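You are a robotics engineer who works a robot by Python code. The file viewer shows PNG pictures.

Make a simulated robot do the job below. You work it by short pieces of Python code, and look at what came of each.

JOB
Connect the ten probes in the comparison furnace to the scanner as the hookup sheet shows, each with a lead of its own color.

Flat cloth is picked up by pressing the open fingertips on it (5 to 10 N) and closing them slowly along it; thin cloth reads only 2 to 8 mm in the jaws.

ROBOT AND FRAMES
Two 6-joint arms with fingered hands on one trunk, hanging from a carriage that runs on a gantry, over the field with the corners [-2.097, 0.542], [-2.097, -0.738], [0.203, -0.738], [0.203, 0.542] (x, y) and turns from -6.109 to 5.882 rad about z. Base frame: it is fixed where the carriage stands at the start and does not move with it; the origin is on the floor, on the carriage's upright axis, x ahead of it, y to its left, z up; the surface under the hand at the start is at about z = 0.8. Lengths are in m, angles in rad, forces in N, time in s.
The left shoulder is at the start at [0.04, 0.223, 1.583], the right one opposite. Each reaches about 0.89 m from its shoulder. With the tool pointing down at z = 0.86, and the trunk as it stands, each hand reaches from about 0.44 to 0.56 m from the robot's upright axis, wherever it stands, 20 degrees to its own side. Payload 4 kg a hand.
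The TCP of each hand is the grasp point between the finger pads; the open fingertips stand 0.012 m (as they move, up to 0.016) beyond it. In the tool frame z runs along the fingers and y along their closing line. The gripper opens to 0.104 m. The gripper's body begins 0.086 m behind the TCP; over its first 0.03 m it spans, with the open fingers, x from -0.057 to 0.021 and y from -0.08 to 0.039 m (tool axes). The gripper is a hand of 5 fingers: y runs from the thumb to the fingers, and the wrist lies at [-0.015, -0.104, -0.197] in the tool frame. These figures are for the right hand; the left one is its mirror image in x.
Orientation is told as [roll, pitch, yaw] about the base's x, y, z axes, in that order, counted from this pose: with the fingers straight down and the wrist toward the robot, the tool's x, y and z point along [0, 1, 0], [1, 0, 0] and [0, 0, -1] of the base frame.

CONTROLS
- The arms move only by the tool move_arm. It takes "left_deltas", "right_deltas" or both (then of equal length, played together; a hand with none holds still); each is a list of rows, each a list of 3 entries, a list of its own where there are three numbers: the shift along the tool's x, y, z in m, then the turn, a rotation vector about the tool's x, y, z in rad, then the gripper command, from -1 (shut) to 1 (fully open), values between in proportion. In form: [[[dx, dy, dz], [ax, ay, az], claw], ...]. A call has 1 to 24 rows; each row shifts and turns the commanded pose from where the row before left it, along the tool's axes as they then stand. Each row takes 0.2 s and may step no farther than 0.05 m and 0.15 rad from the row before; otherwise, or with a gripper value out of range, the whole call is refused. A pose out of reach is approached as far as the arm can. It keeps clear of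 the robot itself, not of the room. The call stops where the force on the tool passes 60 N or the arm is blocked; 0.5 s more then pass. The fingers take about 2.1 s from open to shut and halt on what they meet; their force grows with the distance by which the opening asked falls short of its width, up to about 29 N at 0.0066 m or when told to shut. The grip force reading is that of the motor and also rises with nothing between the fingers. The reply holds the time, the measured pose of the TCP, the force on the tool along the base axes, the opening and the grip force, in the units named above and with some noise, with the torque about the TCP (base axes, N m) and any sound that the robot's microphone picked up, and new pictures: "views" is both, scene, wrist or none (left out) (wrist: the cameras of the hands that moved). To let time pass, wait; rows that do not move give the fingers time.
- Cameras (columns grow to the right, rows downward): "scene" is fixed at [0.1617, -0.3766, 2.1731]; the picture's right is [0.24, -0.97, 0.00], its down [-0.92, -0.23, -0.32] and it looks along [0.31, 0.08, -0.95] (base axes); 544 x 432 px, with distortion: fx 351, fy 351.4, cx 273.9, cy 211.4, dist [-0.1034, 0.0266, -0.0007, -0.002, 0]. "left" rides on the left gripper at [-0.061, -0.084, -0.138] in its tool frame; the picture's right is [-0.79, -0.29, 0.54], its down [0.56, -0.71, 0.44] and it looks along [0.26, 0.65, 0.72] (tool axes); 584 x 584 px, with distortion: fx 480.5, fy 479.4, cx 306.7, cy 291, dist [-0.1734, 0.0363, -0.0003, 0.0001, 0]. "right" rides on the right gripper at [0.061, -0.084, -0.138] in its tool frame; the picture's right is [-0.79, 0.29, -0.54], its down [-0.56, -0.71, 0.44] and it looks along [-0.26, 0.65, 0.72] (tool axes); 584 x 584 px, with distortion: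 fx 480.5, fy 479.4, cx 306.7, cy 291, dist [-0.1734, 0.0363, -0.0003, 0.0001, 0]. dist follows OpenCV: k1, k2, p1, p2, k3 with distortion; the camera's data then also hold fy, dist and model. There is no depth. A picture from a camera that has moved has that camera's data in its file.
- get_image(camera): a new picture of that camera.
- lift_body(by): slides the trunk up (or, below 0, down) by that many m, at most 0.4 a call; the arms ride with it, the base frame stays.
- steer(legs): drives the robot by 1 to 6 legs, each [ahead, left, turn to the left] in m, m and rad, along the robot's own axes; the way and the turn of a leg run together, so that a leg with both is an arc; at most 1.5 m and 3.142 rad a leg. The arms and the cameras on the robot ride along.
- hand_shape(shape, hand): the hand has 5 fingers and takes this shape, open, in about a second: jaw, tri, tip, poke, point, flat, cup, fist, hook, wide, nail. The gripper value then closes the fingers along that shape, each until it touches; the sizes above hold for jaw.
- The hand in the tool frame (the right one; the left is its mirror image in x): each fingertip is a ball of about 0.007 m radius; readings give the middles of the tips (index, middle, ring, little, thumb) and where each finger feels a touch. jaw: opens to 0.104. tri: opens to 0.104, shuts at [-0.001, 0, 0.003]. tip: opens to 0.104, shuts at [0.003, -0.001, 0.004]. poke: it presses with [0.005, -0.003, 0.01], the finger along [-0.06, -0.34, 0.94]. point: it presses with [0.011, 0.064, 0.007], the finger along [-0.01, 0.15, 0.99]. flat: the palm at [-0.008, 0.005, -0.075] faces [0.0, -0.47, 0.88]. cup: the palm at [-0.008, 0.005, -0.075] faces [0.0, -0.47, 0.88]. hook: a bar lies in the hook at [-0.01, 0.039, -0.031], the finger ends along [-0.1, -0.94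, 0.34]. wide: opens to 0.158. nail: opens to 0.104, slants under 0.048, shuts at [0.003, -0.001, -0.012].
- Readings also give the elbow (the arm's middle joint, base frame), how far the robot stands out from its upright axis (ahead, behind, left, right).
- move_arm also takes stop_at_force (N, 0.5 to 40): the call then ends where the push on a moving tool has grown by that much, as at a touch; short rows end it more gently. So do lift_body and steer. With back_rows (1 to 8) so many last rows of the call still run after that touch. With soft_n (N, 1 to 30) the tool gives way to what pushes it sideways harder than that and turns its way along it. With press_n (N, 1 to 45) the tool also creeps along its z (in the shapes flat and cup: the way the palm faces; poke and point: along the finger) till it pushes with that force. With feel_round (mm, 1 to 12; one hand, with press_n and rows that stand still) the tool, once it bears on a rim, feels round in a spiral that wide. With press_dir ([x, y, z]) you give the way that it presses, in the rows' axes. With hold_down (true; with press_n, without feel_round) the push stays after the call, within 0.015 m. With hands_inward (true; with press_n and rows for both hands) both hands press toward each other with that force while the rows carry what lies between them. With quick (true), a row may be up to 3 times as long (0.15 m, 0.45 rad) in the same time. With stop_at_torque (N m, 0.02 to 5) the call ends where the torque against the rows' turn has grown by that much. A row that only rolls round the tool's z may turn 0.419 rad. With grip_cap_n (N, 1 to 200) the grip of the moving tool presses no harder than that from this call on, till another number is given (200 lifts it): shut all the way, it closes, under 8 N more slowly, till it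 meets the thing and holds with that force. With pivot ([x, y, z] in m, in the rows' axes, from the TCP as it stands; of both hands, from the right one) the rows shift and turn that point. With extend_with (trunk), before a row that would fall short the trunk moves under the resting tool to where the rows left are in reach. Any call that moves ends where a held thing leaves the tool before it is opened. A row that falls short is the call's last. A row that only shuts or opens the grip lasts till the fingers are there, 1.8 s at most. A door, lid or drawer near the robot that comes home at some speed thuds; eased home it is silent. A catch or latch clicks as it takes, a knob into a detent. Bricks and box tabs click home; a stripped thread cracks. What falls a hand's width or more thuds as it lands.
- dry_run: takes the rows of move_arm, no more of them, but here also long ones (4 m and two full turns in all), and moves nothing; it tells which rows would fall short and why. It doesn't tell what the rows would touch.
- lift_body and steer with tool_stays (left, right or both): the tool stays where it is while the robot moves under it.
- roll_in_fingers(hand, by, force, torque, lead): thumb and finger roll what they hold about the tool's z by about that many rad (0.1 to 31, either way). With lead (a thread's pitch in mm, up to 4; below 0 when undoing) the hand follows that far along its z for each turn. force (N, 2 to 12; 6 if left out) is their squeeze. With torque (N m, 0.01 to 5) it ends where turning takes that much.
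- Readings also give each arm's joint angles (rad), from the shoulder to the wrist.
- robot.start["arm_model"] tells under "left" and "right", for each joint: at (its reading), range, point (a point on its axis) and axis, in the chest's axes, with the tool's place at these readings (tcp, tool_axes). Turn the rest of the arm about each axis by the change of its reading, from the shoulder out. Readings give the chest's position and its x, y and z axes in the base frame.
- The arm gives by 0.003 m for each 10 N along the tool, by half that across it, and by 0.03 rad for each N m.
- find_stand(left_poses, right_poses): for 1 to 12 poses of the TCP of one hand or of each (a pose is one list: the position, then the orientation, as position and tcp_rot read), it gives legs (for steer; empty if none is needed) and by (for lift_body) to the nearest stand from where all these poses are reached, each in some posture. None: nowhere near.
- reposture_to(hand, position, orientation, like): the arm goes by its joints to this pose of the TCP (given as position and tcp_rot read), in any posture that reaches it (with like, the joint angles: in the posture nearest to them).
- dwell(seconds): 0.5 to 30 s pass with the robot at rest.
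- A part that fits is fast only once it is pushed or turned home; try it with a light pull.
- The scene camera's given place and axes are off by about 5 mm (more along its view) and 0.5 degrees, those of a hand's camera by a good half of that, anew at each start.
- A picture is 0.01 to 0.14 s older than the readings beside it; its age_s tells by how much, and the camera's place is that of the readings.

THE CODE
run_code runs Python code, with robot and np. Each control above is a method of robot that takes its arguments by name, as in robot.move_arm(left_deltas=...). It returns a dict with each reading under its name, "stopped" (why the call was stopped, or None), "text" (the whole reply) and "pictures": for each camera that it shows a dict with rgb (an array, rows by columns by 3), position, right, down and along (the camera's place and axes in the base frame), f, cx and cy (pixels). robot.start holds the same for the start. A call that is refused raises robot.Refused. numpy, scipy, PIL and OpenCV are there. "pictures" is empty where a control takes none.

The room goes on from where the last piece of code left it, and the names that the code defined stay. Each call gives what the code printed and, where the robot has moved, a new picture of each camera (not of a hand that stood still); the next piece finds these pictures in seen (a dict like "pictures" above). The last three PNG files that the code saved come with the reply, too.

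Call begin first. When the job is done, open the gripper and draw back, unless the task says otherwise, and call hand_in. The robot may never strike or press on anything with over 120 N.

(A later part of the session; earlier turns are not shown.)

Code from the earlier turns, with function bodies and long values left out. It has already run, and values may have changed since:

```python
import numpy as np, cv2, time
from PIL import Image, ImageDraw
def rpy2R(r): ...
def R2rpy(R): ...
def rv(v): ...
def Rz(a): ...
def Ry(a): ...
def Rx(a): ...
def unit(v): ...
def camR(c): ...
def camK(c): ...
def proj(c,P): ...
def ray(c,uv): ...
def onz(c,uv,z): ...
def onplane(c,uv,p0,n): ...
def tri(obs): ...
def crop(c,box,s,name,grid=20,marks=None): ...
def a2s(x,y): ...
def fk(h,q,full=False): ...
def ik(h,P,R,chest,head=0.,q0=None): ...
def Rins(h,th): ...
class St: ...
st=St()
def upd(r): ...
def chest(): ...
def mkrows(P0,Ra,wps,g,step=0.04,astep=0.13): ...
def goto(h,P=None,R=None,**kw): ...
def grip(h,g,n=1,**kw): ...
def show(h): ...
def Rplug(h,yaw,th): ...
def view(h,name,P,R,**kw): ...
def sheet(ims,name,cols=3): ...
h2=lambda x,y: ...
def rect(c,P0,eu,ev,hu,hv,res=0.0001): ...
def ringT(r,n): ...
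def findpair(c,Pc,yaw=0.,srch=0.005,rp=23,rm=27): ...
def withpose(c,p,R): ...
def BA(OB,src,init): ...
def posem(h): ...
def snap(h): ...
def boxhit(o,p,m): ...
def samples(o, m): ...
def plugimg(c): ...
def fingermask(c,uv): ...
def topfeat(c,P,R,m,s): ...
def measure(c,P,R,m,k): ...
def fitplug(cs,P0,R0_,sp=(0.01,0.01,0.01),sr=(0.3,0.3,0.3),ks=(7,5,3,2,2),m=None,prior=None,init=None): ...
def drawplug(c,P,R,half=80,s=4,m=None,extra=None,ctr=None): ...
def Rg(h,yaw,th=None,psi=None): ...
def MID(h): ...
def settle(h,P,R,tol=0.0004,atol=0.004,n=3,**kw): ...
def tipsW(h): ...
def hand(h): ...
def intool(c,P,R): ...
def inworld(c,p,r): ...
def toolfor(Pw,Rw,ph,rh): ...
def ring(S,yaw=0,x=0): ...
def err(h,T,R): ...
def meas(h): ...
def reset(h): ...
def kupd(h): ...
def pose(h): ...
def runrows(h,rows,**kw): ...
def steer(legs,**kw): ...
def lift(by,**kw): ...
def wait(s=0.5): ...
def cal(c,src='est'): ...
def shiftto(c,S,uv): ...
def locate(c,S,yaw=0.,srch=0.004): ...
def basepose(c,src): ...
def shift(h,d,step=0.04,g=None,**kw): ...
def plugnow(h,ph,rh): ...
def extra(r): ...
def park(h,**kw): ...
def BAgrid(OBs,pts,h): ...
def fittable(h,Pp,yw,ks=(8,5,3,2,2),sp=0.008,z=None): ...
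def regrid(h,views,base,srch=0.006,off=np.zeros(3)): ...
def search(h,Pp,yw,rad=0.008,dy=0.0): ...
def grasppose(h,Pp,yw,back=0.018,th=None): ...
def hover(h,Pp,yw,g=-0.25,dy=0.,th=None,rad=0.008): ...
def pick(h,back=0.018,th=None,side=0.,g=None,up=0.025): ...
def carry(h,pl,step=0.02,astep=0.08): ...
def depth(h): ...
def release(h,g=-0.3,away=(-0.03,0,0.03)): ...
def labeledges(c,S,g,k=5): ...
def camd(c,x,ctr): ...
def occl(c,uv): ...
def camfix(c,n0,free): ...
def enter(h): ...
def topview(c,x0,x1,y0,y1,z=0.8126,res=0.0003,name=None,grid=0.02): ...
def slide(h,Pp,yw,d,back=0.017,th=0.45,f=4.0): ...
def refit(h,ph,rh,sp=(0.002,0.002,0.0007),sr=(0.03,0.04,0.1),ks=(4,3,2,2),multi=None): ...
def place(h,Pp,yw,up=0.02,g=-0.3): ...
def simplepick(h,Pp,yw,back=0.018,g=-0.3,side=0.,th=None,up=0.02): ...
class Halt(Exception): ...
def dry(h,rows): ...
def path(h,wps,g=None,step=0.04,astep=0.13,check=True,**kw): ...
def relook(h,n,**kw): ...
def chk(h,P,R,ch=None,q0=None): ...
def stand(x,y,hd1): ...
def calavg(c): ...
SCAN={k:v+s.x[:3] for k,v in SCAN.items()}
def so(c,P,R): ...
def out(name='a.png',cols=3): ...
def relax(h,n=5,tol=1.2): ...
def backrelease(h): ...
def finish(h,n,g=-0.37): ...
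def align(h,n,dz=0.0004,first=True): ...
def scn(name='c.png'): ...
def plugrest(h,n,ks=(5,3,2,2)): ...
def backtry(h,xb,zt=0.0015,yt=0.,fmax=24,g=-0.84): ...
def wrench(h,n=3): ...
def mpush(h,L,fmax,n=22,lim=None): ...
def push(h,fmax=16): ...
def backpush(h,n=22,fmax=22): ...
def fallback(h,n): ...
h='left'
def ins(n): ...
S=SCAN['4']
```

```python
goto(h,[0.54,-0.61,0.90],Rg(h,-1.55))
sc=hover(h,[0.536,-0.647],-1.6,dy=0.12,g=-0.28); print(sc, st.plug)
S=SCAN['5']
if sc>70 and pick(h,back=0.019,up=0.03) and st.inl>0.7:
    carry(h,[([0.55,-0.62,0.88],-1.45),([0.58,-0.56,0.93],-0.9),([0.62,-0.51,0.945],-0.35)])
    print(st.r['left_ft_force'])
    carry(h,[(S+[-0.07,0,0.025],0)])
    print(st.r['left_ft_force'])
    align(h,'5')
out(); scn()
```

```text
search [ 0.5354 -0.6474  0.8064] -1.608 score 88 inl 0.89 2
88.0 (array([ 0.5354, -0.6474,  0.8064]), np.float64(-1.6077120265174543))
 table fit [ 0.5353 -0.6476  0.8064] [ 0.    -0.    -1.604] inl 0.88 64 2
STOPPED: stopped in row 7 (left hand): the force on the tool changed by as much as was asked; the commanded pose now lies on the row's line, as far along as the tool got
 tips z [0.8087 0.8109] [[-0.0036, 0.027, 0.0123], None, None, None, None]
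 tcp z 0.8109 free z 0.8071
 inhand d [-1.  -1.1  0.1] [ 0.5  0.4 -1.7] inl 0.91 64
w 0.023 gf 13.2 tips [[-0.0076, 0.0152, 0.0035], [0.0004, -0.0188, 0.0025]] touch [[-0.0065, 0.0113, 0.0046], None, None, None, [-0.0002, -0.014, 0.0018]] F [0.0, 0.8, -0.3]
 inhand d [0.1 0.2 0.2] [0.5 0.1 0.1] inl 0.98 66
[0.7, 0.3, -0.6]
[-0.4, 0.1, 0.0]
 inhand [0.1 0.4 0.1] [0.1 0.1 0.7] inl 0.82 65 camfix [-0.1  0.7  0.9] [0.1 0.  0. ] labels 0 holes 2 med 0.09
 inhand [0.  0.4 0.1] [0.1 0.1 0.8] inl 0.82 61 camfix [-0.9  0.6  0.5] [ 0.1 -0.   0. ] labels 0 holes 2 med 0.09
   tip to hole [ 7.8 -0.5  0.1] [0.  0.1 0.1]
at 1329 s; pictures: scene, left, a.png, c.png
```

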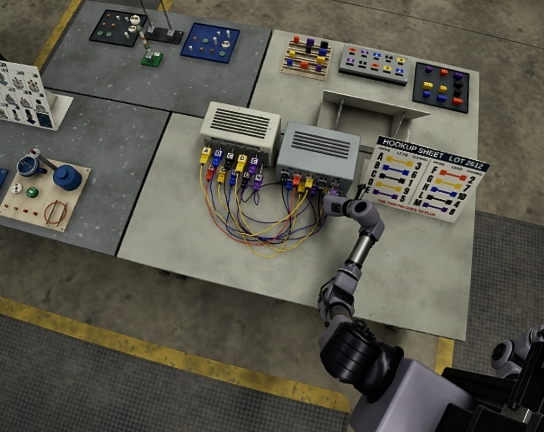

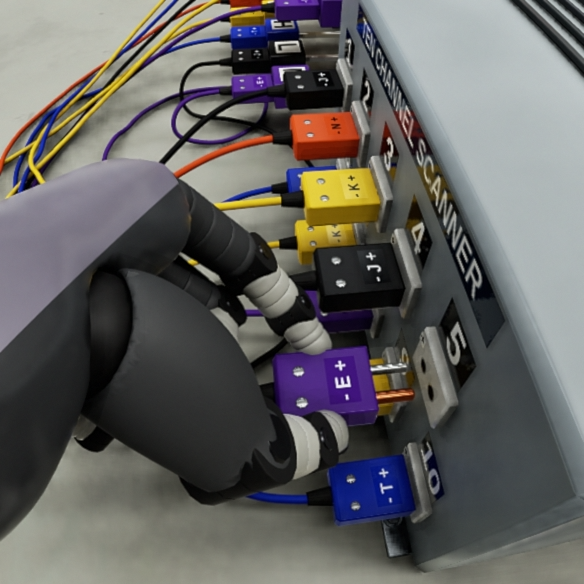

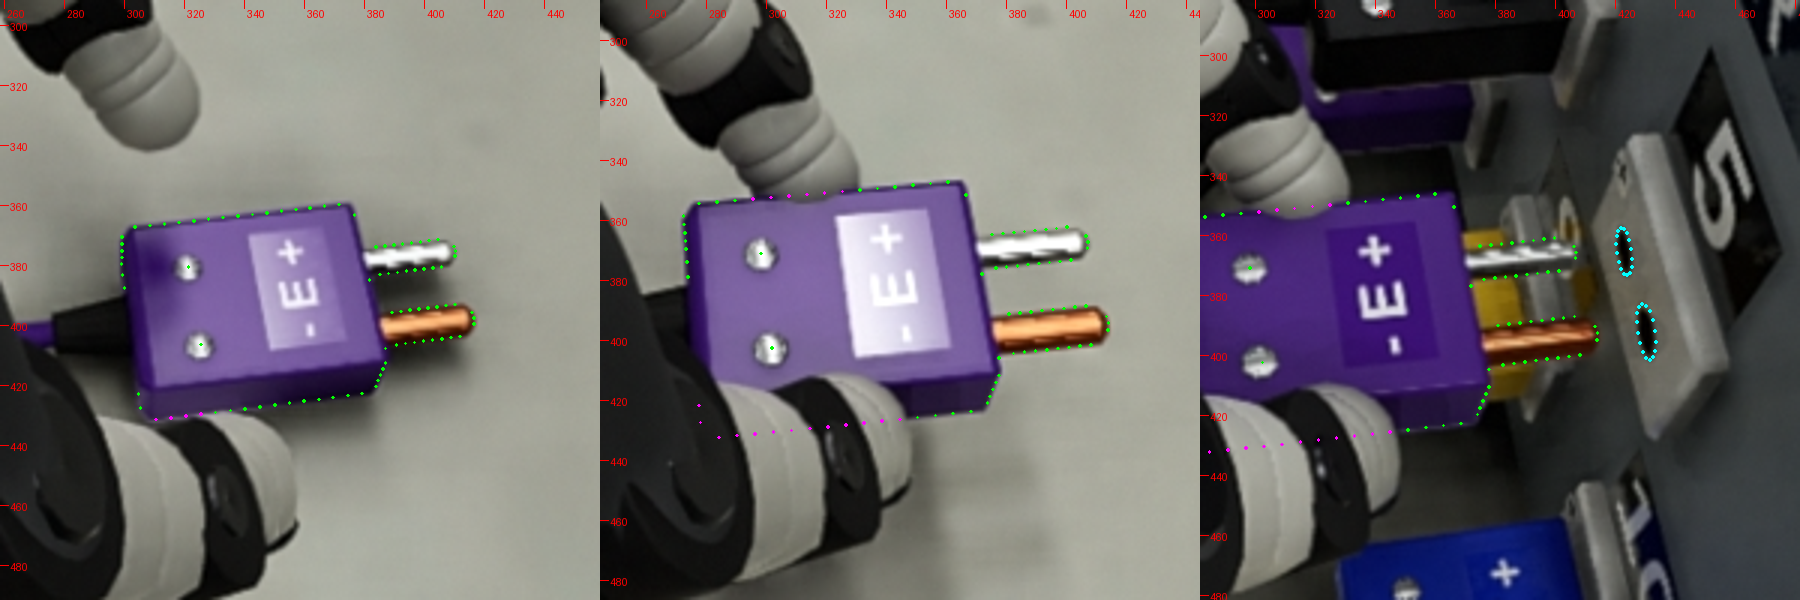

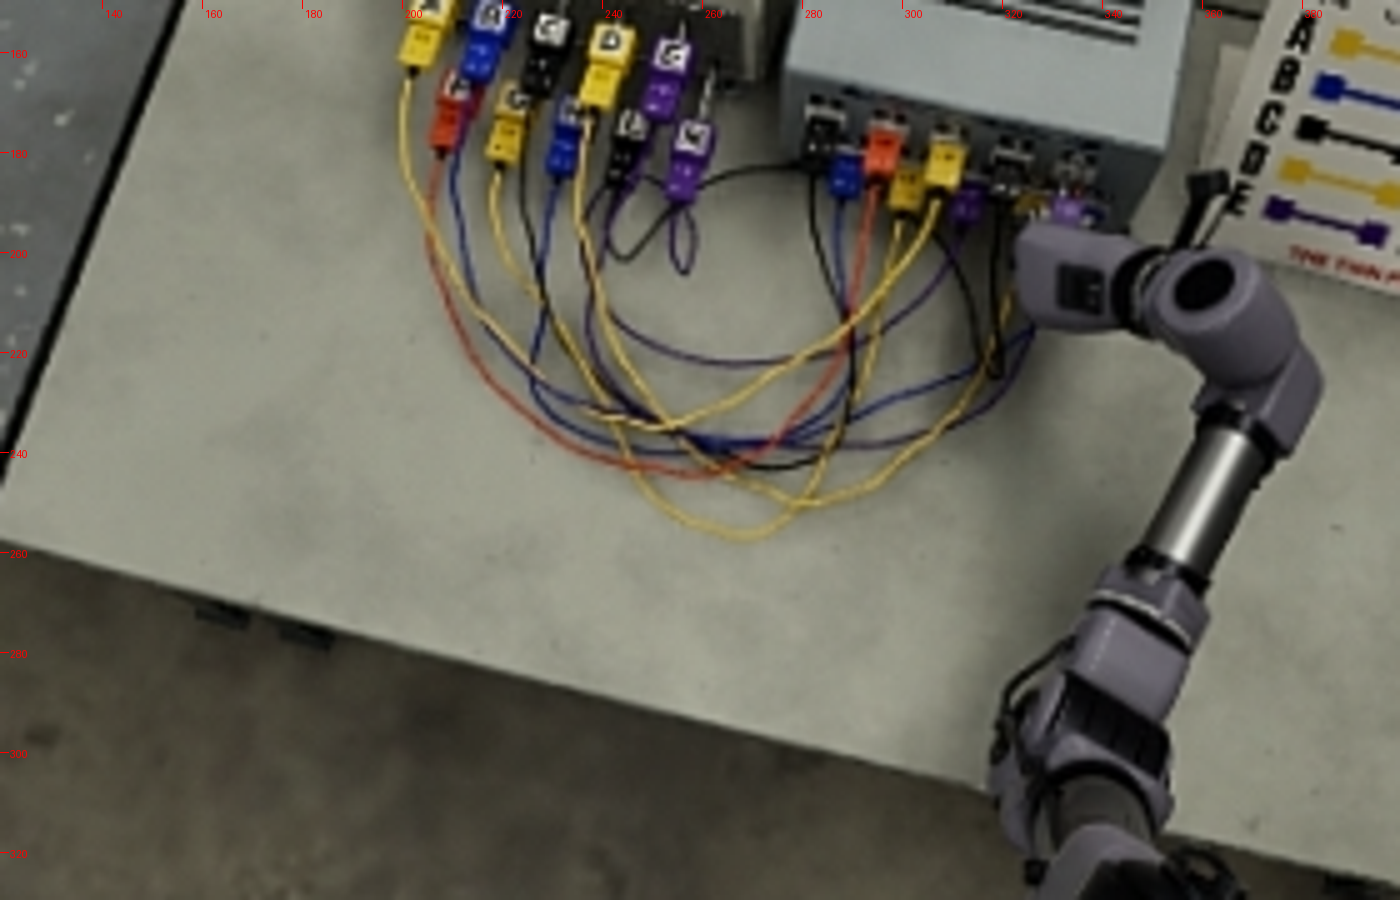

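```python
if enter(h) and finish(h,'5'):
    goto(h,[0.6,-0.55,0.99],Rg(h,-0.6))
out(); scn()
```

```text
inhand d [-1.5 -0.2 -0.1] [ 0.3  2.2 -2.2] inl 0.72 58
 entered [-9.7  0.5  0.3] [-1.82, 0.82, -0.49] seen [-11.2   0.3   0.2]
   [-10.    2.   -0.2] [-2.   0.9 -0.2] [ 0.   -0.03  0.04] 
   [-9.   0.9 -1.2] [-3.7  1.1 -0. ] [ 0.01 -0.01 -0.02] 
   [-7.4 -0.1 -1.2] [-4.1  0.8  0.3] [ 0.04 -0.02 -0.  ] 
   [-6.2 -0.  -0.2] [-5.5 -0.3 -0. ] [ 0.05 -0.01  0.  ] 
   [-5.2  0.3 -1.4] [-9.3 -0.2  1.4] [0.05 0.02 0.02] 
   [-4.9  0.3 -0.8] [-9.3  1.   1.3] [0.07 0.01 0.03] 
   [-3.6  0.  -1. ] [-12.5   2.5   2.3] [0.06 0.03 0.04] 
   [-2.8 -0.3 -0.2] [-14.6   1.9   2.8] [0.05 0.02 0.03] 
heard snap
   [ 0.  -0.9 -0.5] [-10.3   2.2   2.2] [0.07 0.03 0.  ] SNAP
 pull [4.74, -0.04, -1.79]
w 0.0344 gf 0.1 tips [[-0.0078, 0.0233, 0.0042], [-0.0002, -0.0237, 0.0026]] touch None F [0.7, -0.6, 0.0]
DONE 5
at 1356 s; pictures: scene, left, a.png, c.png
```

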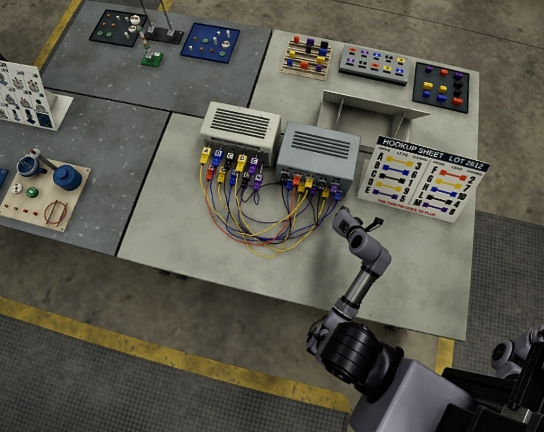

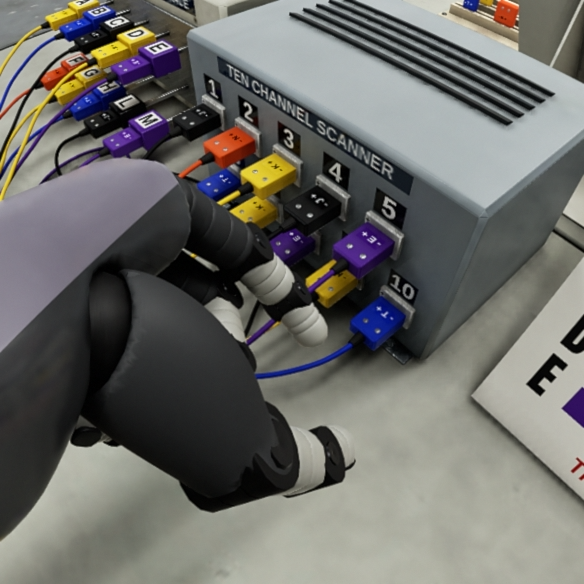

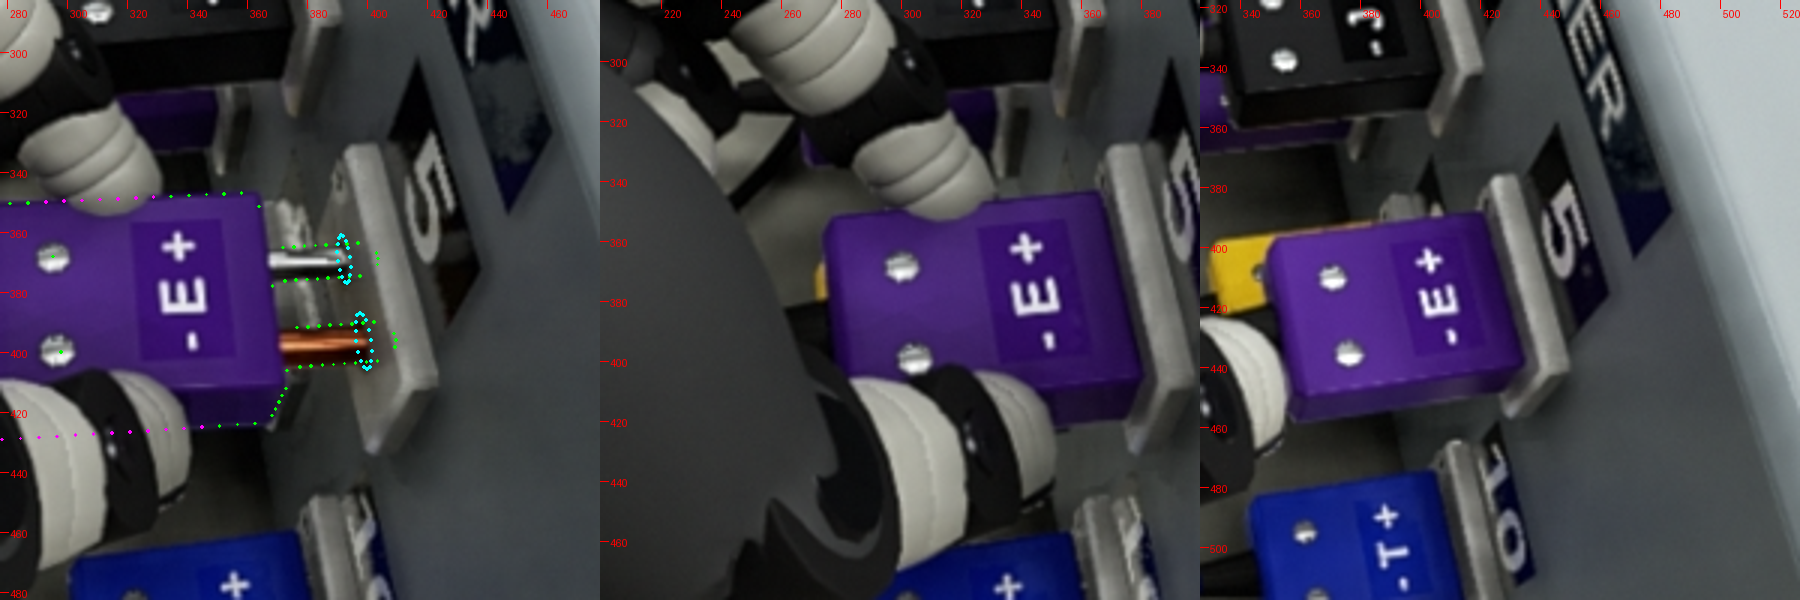

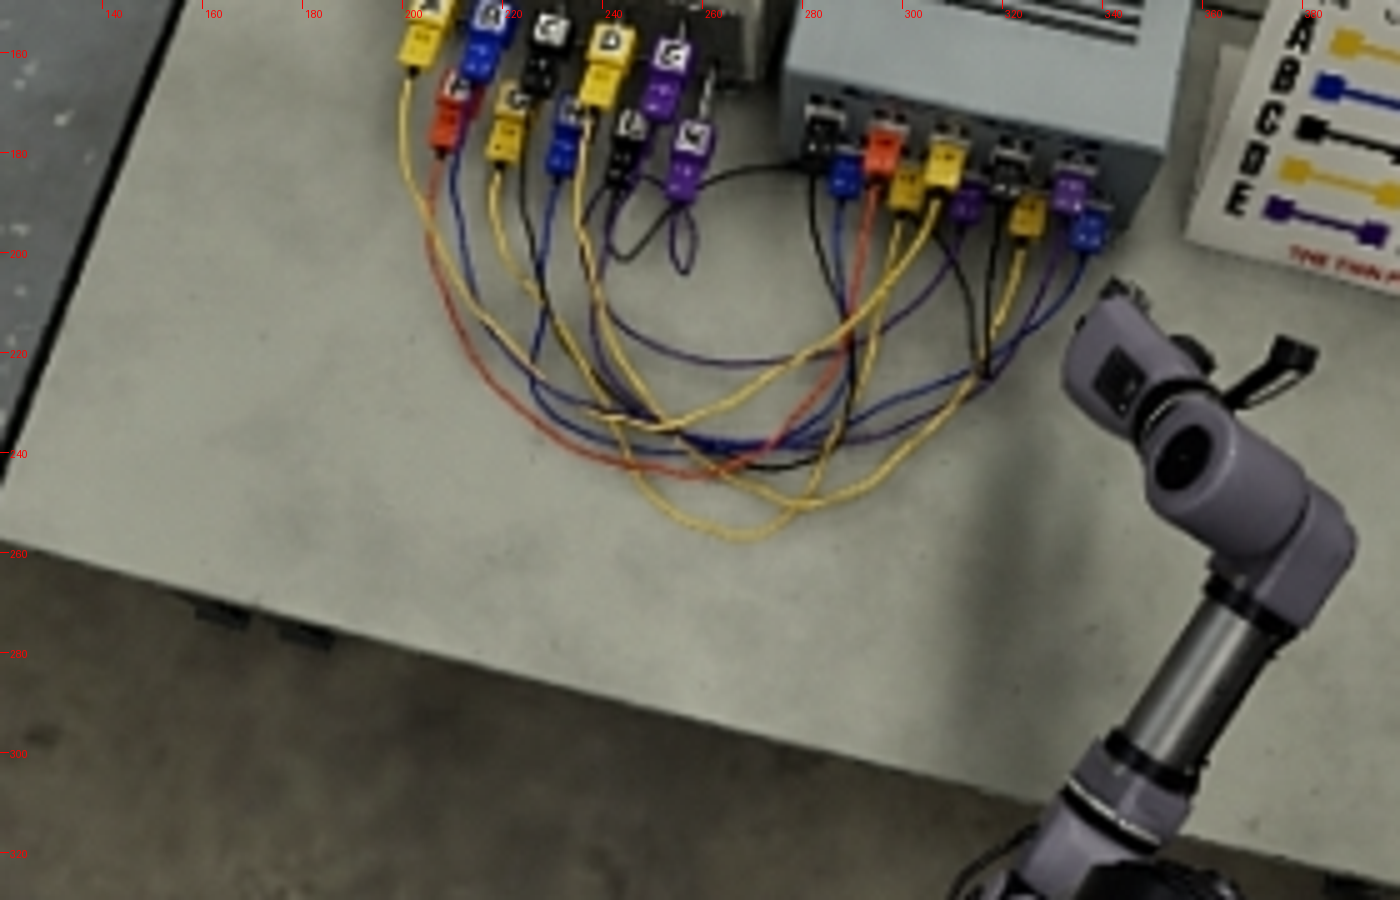

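```python
ims=[]
for P,R in [([0.56,-0.40,0.98],Rg(h,-1.3)),([0.58,-0.30,0.99],Rg(h,-0.9)),([0.60,-0.16,1.0],Rg(h,-0.7))]:
    try:
        goto(h,P,R); wait(); c=snap(h); ims.append(c)
    except Halt as e: print(P,e)
for i,c in enumerate(ims):
    Image.fromarray(c['rgb']).resize((1168,1168),Image.LANCZOS).save('v%d.png'%i)
```

```text
[0.56, -0.4, 0.98] left hand would fall short: row 5 (row 5: the arm can't take that pose from this posture; short by 0.017 m and 0.07 rad; the last pose is in reach with the trunk moved by 0.05 m; with extend_with the robot looks for a place from which the rows are in reach)
[0.58, -0.3, 0.99] left hand would fall short: row 6, 7 (row 6: the arm can't take that pose from this posture; short by 0.029 m and 0.035 rad; the last pose is in reach with the trunk moved by 0.05 m; with extend_with the robot looks for a place from which the rows are in reach)
[0.6, -0.16, 1.0] left hand would fall short: row 6, 7, 8, 9, 10 (row 6: the arm can't take that pose from this posture; short by 0.016 m and 0.0 rad; the last pose is in reach with the trunk moved by 0.05 m; with extend_with the robot looks for a place from which the rows are in reach)
at 1356 s; pictures: scene
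```

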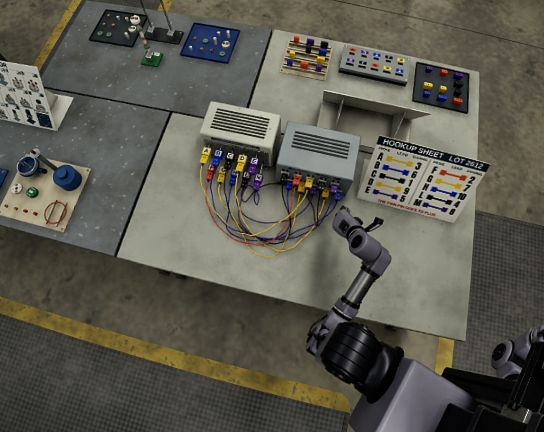

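```python
lift(0.12); stand(0.04,-0.733,-0.1); print(pose(h)[0])
ims=[]
for P,R in [([0.56,-0.40,0.98],Rg(h,-1.3)),([0.58,-0.30,0.99],Rg(h,-0.9)),([0.60,-0.16,1.0],Rg(h,-0.7))]:
    try:
        goto(h,P,R); wait(); c=snap(h); ims.append(c)
    except Halt as e: print(P,e)
for i,c in enumerate(ims):
    Image.fromarray(c['rgb']).resize((1168,1168),Image.LANCZOS).save('v%d.png'%i)
```

```text
stand [ 0.0398 -0.7332  1.5273] -0.101 []
[ 0.5406 -0.4239  1.109 ]
at 1366 s; pictures: scene, right, left, v0.png, v1.png, v2.png
```

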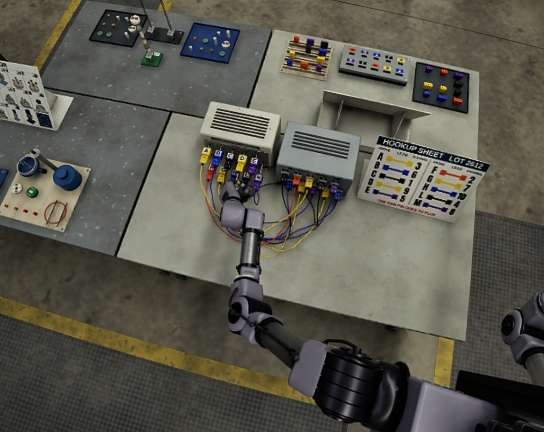

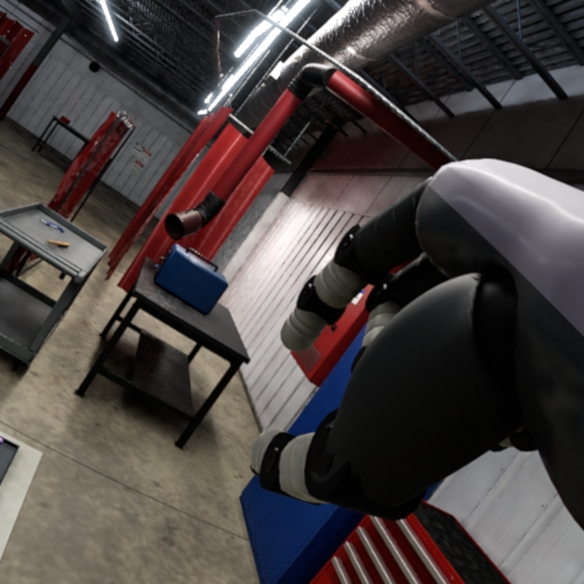

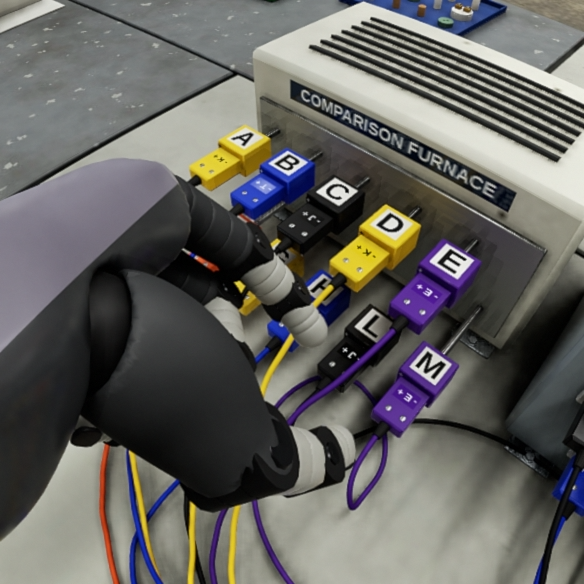

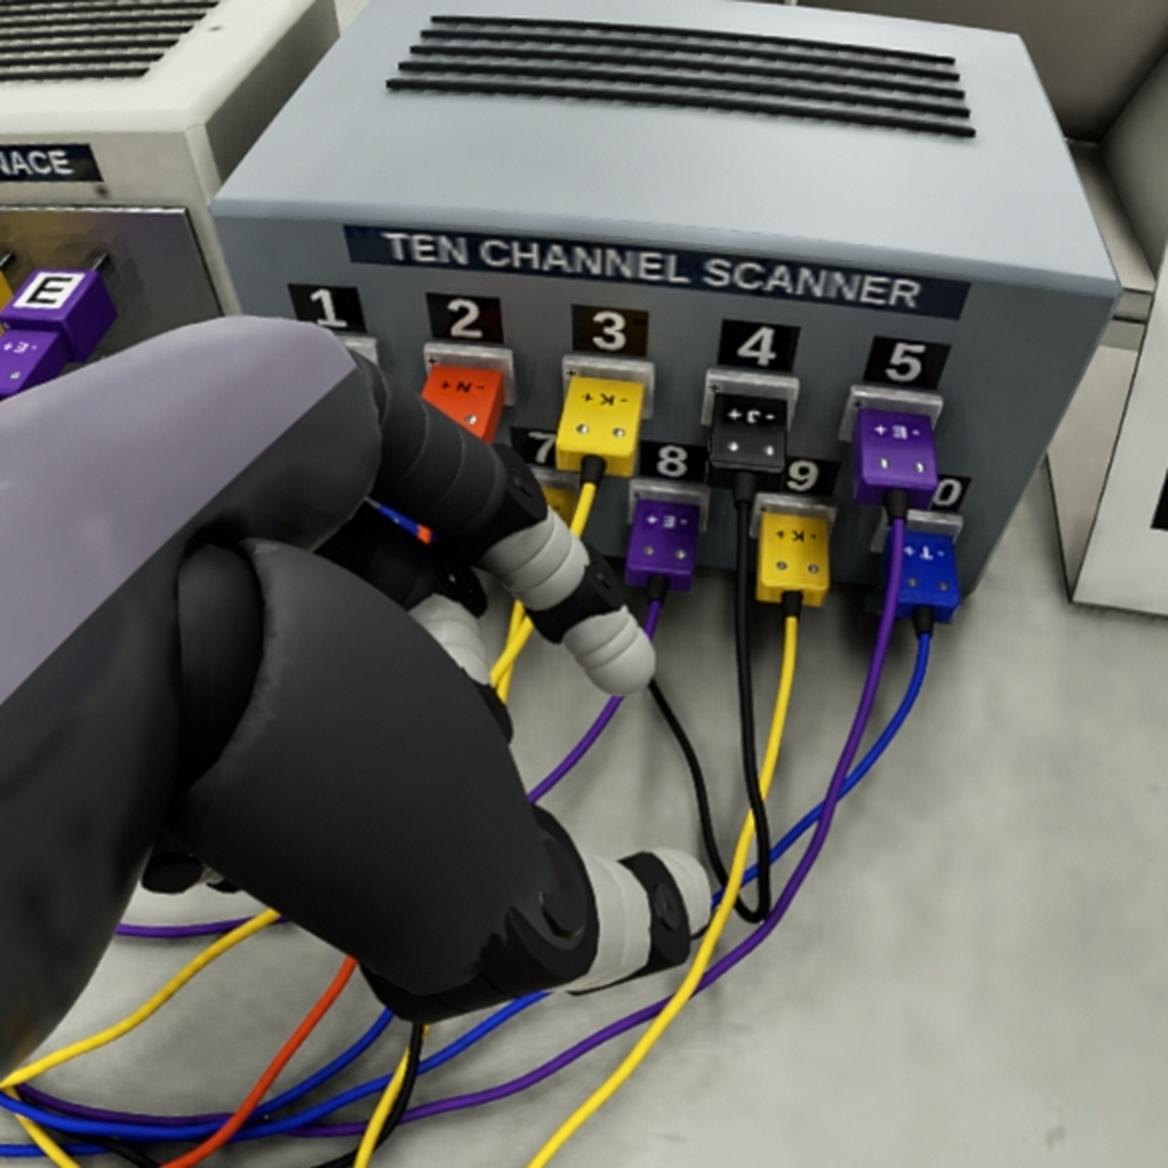

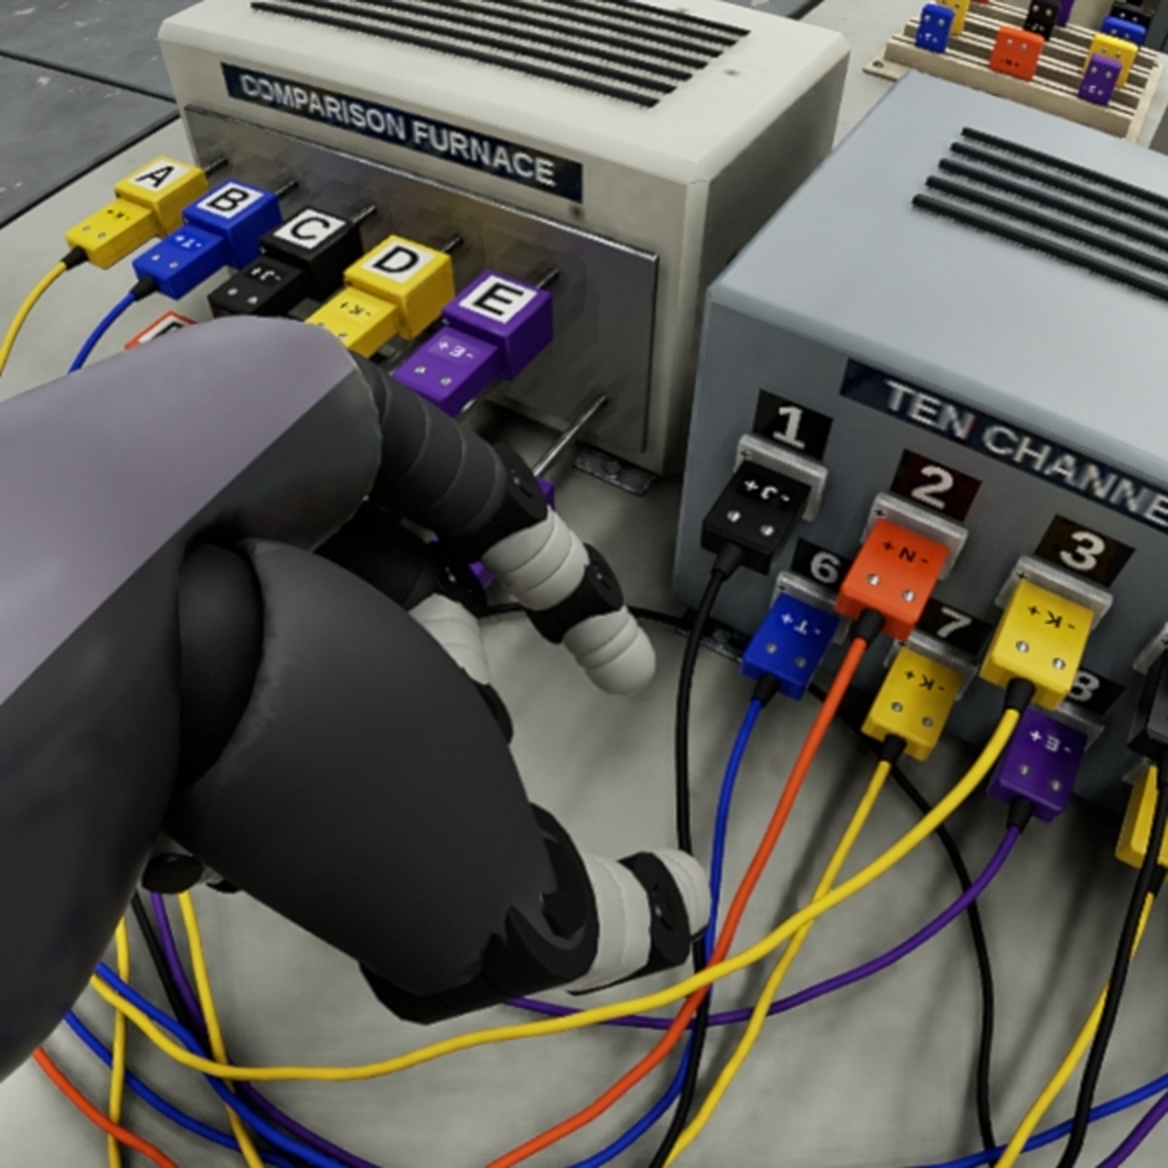

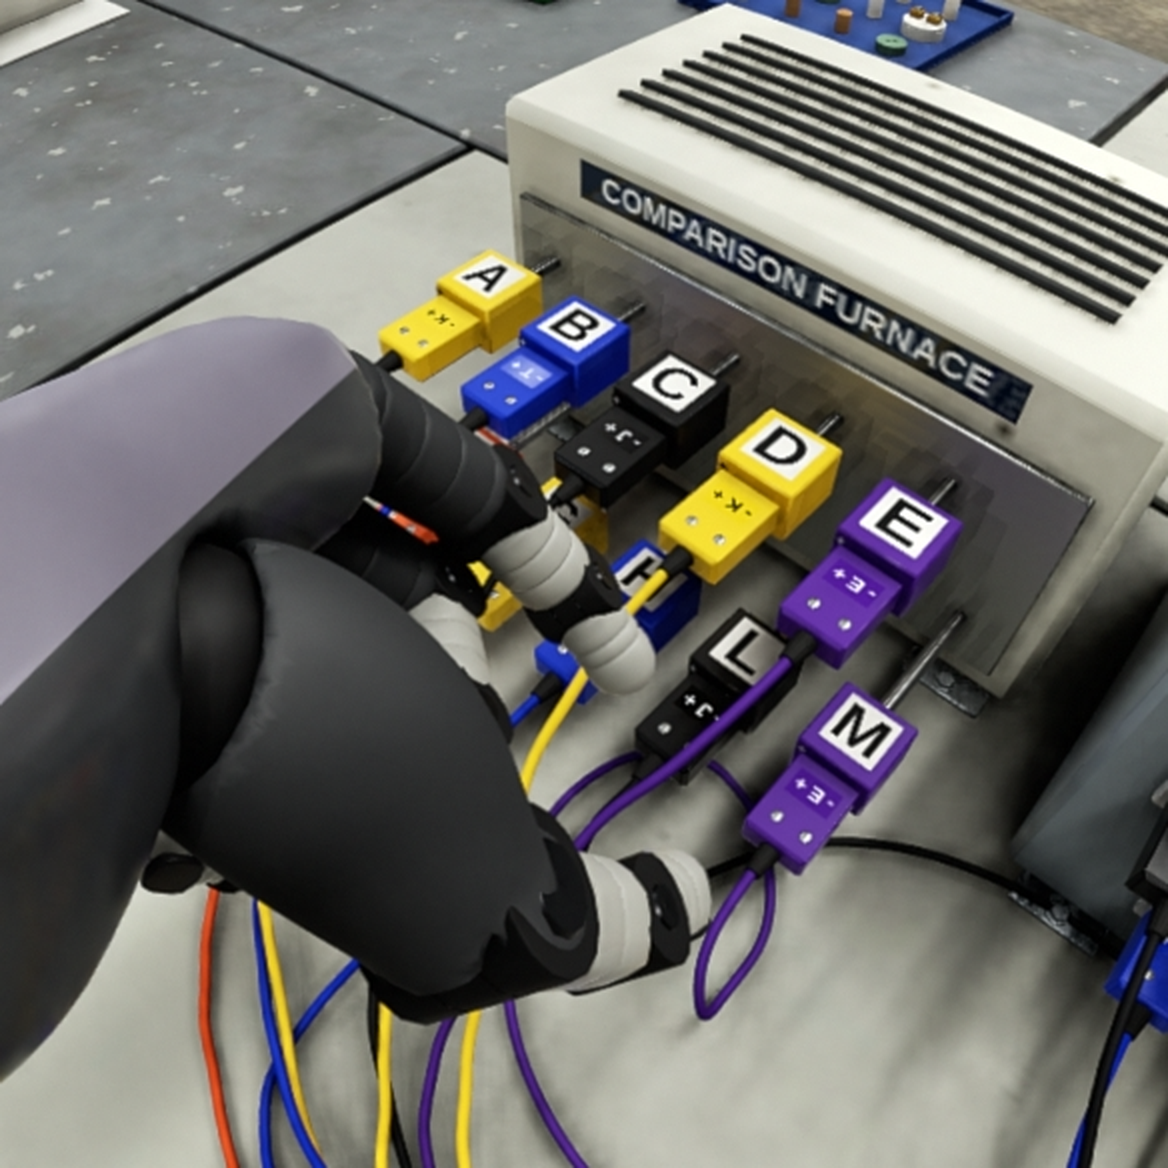

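```python
goto(h,[0.56,-0.25,1.06],Rg(h,-0.7))
lift(0.05); stand(-0.02,-0.50,-0.1); print(pose(h)[0])
ims=[]
for P,R in [([0.56,0.06,0.98],Rg(h,-1.2)),([0.42,-0.06,1.04],Rg(h,-1.3)),([0.36,-0.18,1.0],Rg(h,-1.3))]:
    try:
        goto(h,P,R); wait(); c=snap(h); ims.append(c)
    except Halt as e: print(P,e)
for i,c in enumerate(ims):
    Image.fromarray(c['rgb']).resize((1168,1168),Image.LANCZOS).save('v%d.png'%i)
```

```text
stand [-0.0182 -0.5039  1.5761] -0.102 []
[ 0.502  -0.0206  1.1097]
[0.56, 0.06, 0.98] left hand would fall short: row 5 (row 5: the arm is stretched; short by 0.03 m and 0.087 rad; the last pose is in reach with the trunk moved by -0.2 m; with extend_with the robot looks for a place from which the rows are in reach)
at 1374 s; pictures: scene, right, left, v0.png, v1.png
```

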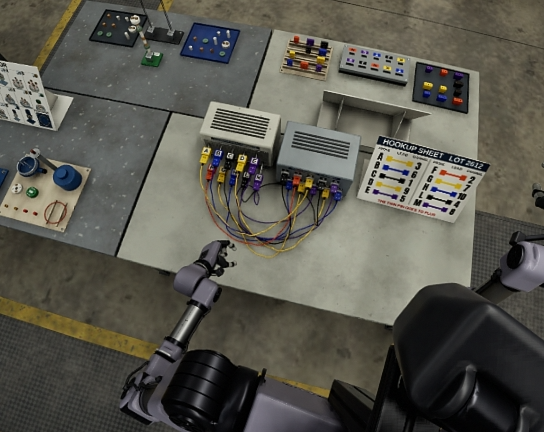

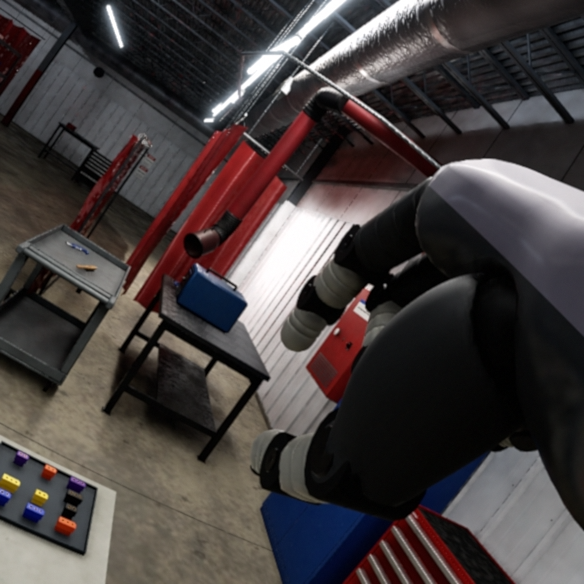

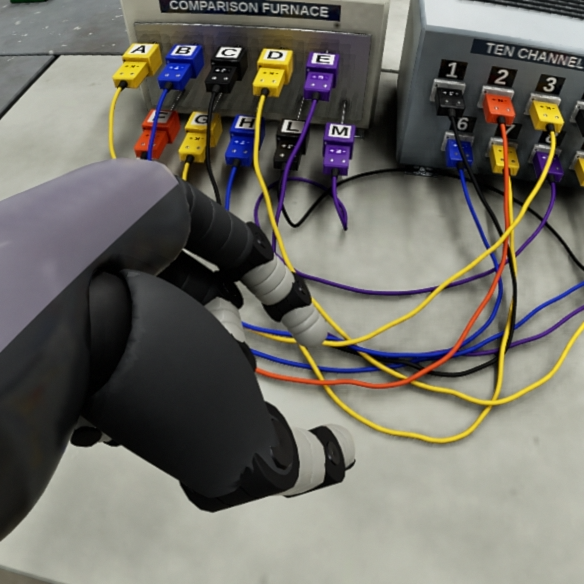

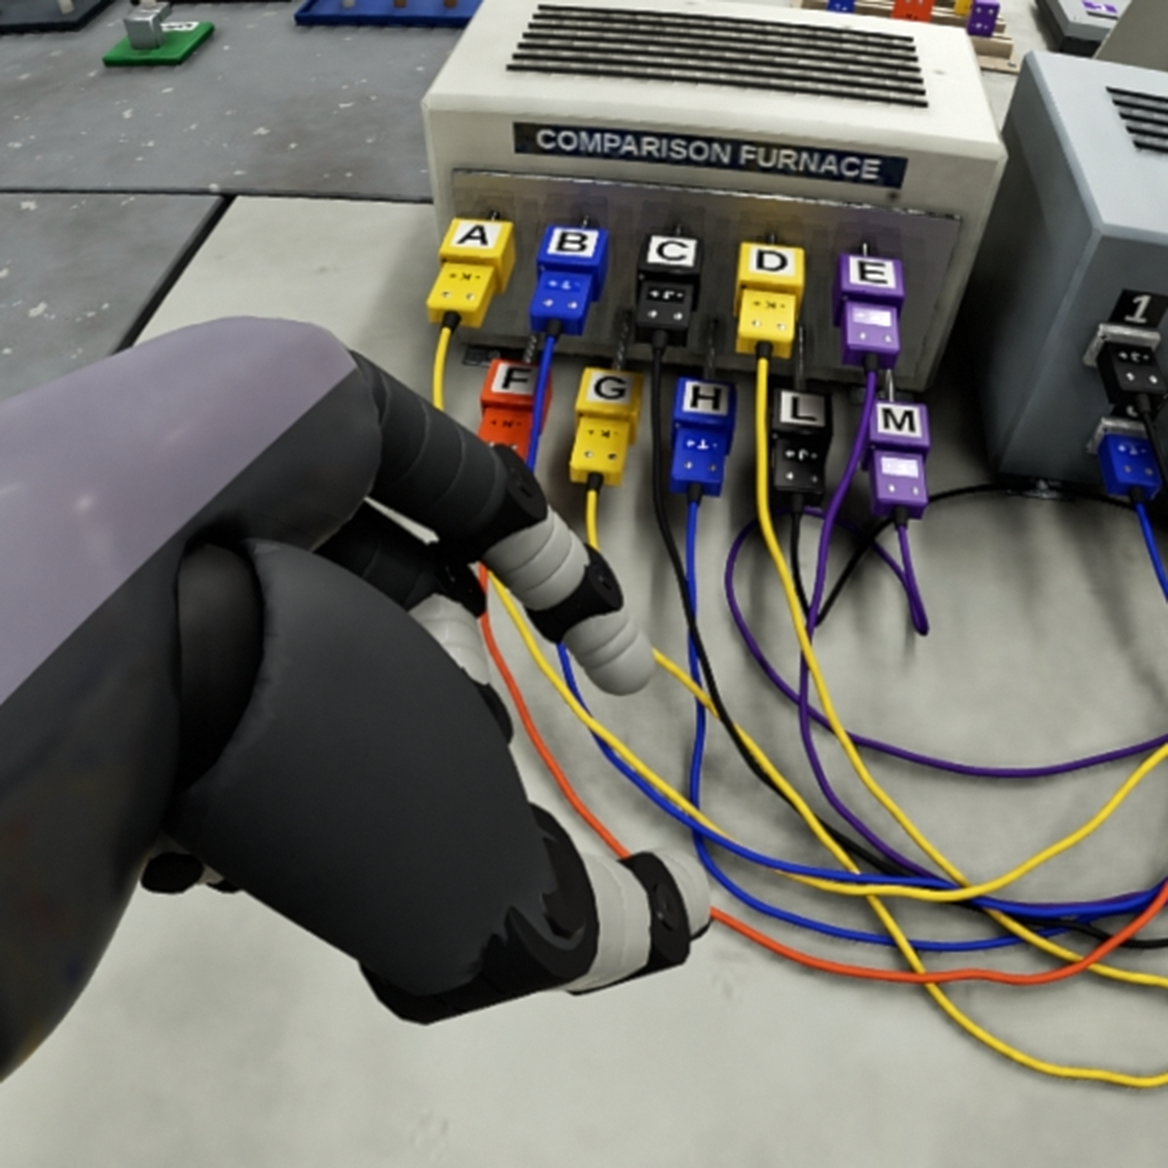

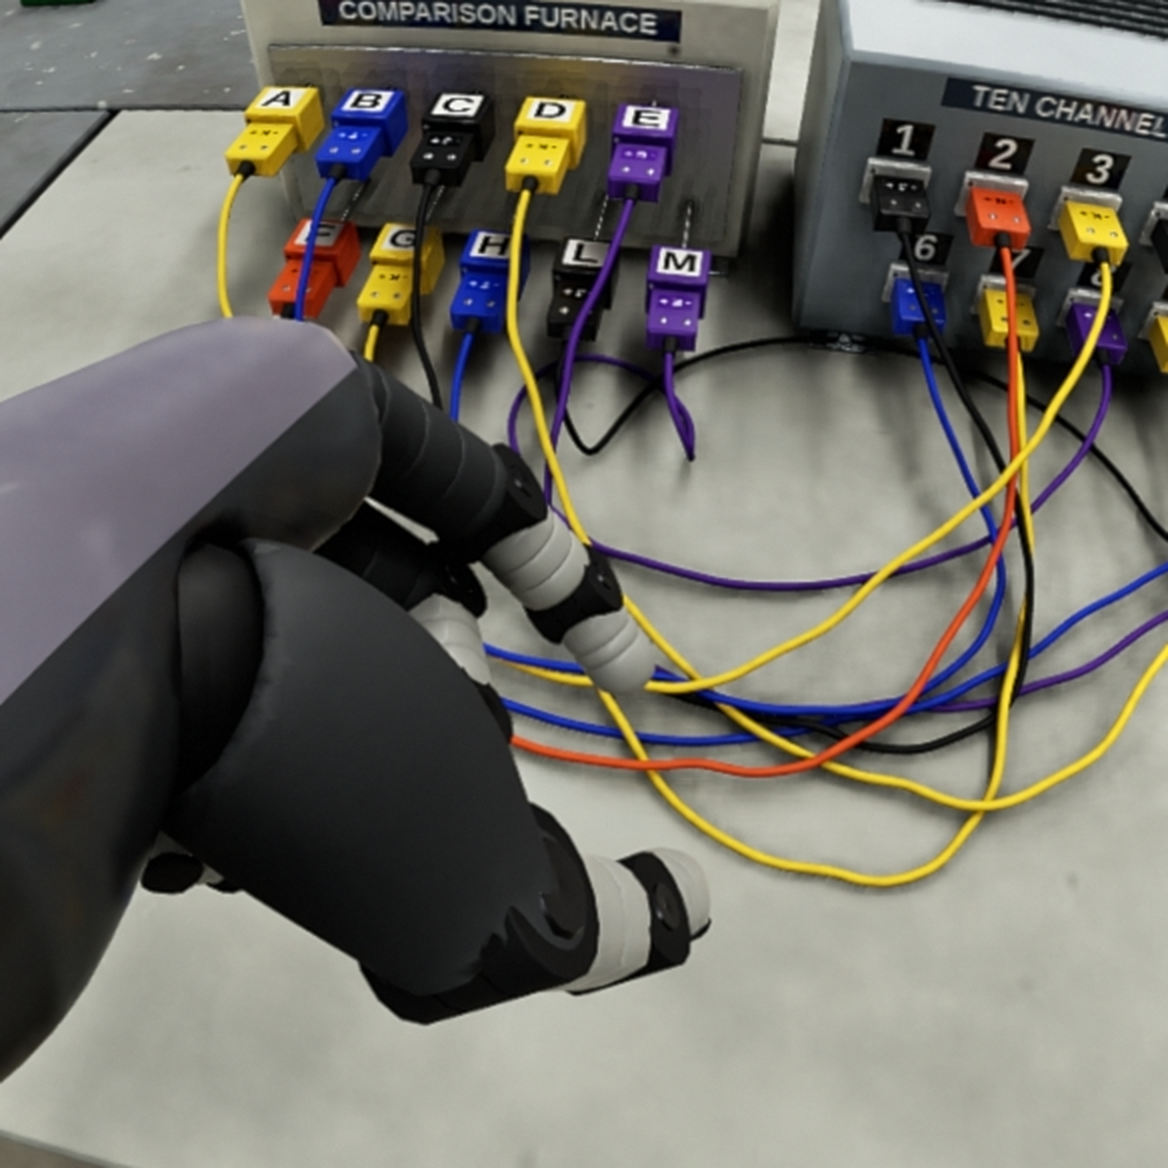

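```python
hd=chest()[1]
goto(h,[0.48,-0.25,1.15],Rz(hd)@rpy2R([0,-0.3,0])); park(h)
stand(-0.45,-0.50,-0.1)
grip('left',1,3); grip('right',1,3)
r=robot.dwell(seconds=3); print(r['left_grip_width'],r['right_grip_width'],r['left_position'],r['right_position'],r['stopped'])
c=snap('scene'); s0=robot.start['pictures']['scene']['rgb']
im=np.concatenate([s0[20:340,0:520],c['rgb'][20:340,0:520]],0)
Image.fromarray(im).resize((1040,1280),Image.LANCZOS).save('a.png')
crop(c,(190,120,500,270),5,'b.png')
```

```text
stand [-0.4378 -0.5001  1.5759] -0.109 []
0.0997 0.104 [0.2073, -0.2919, 1.5457] [0.1475, -0.8445, 1.5489] None
at 1392 s; pictures: scene, right, left, a.png, b.png
```

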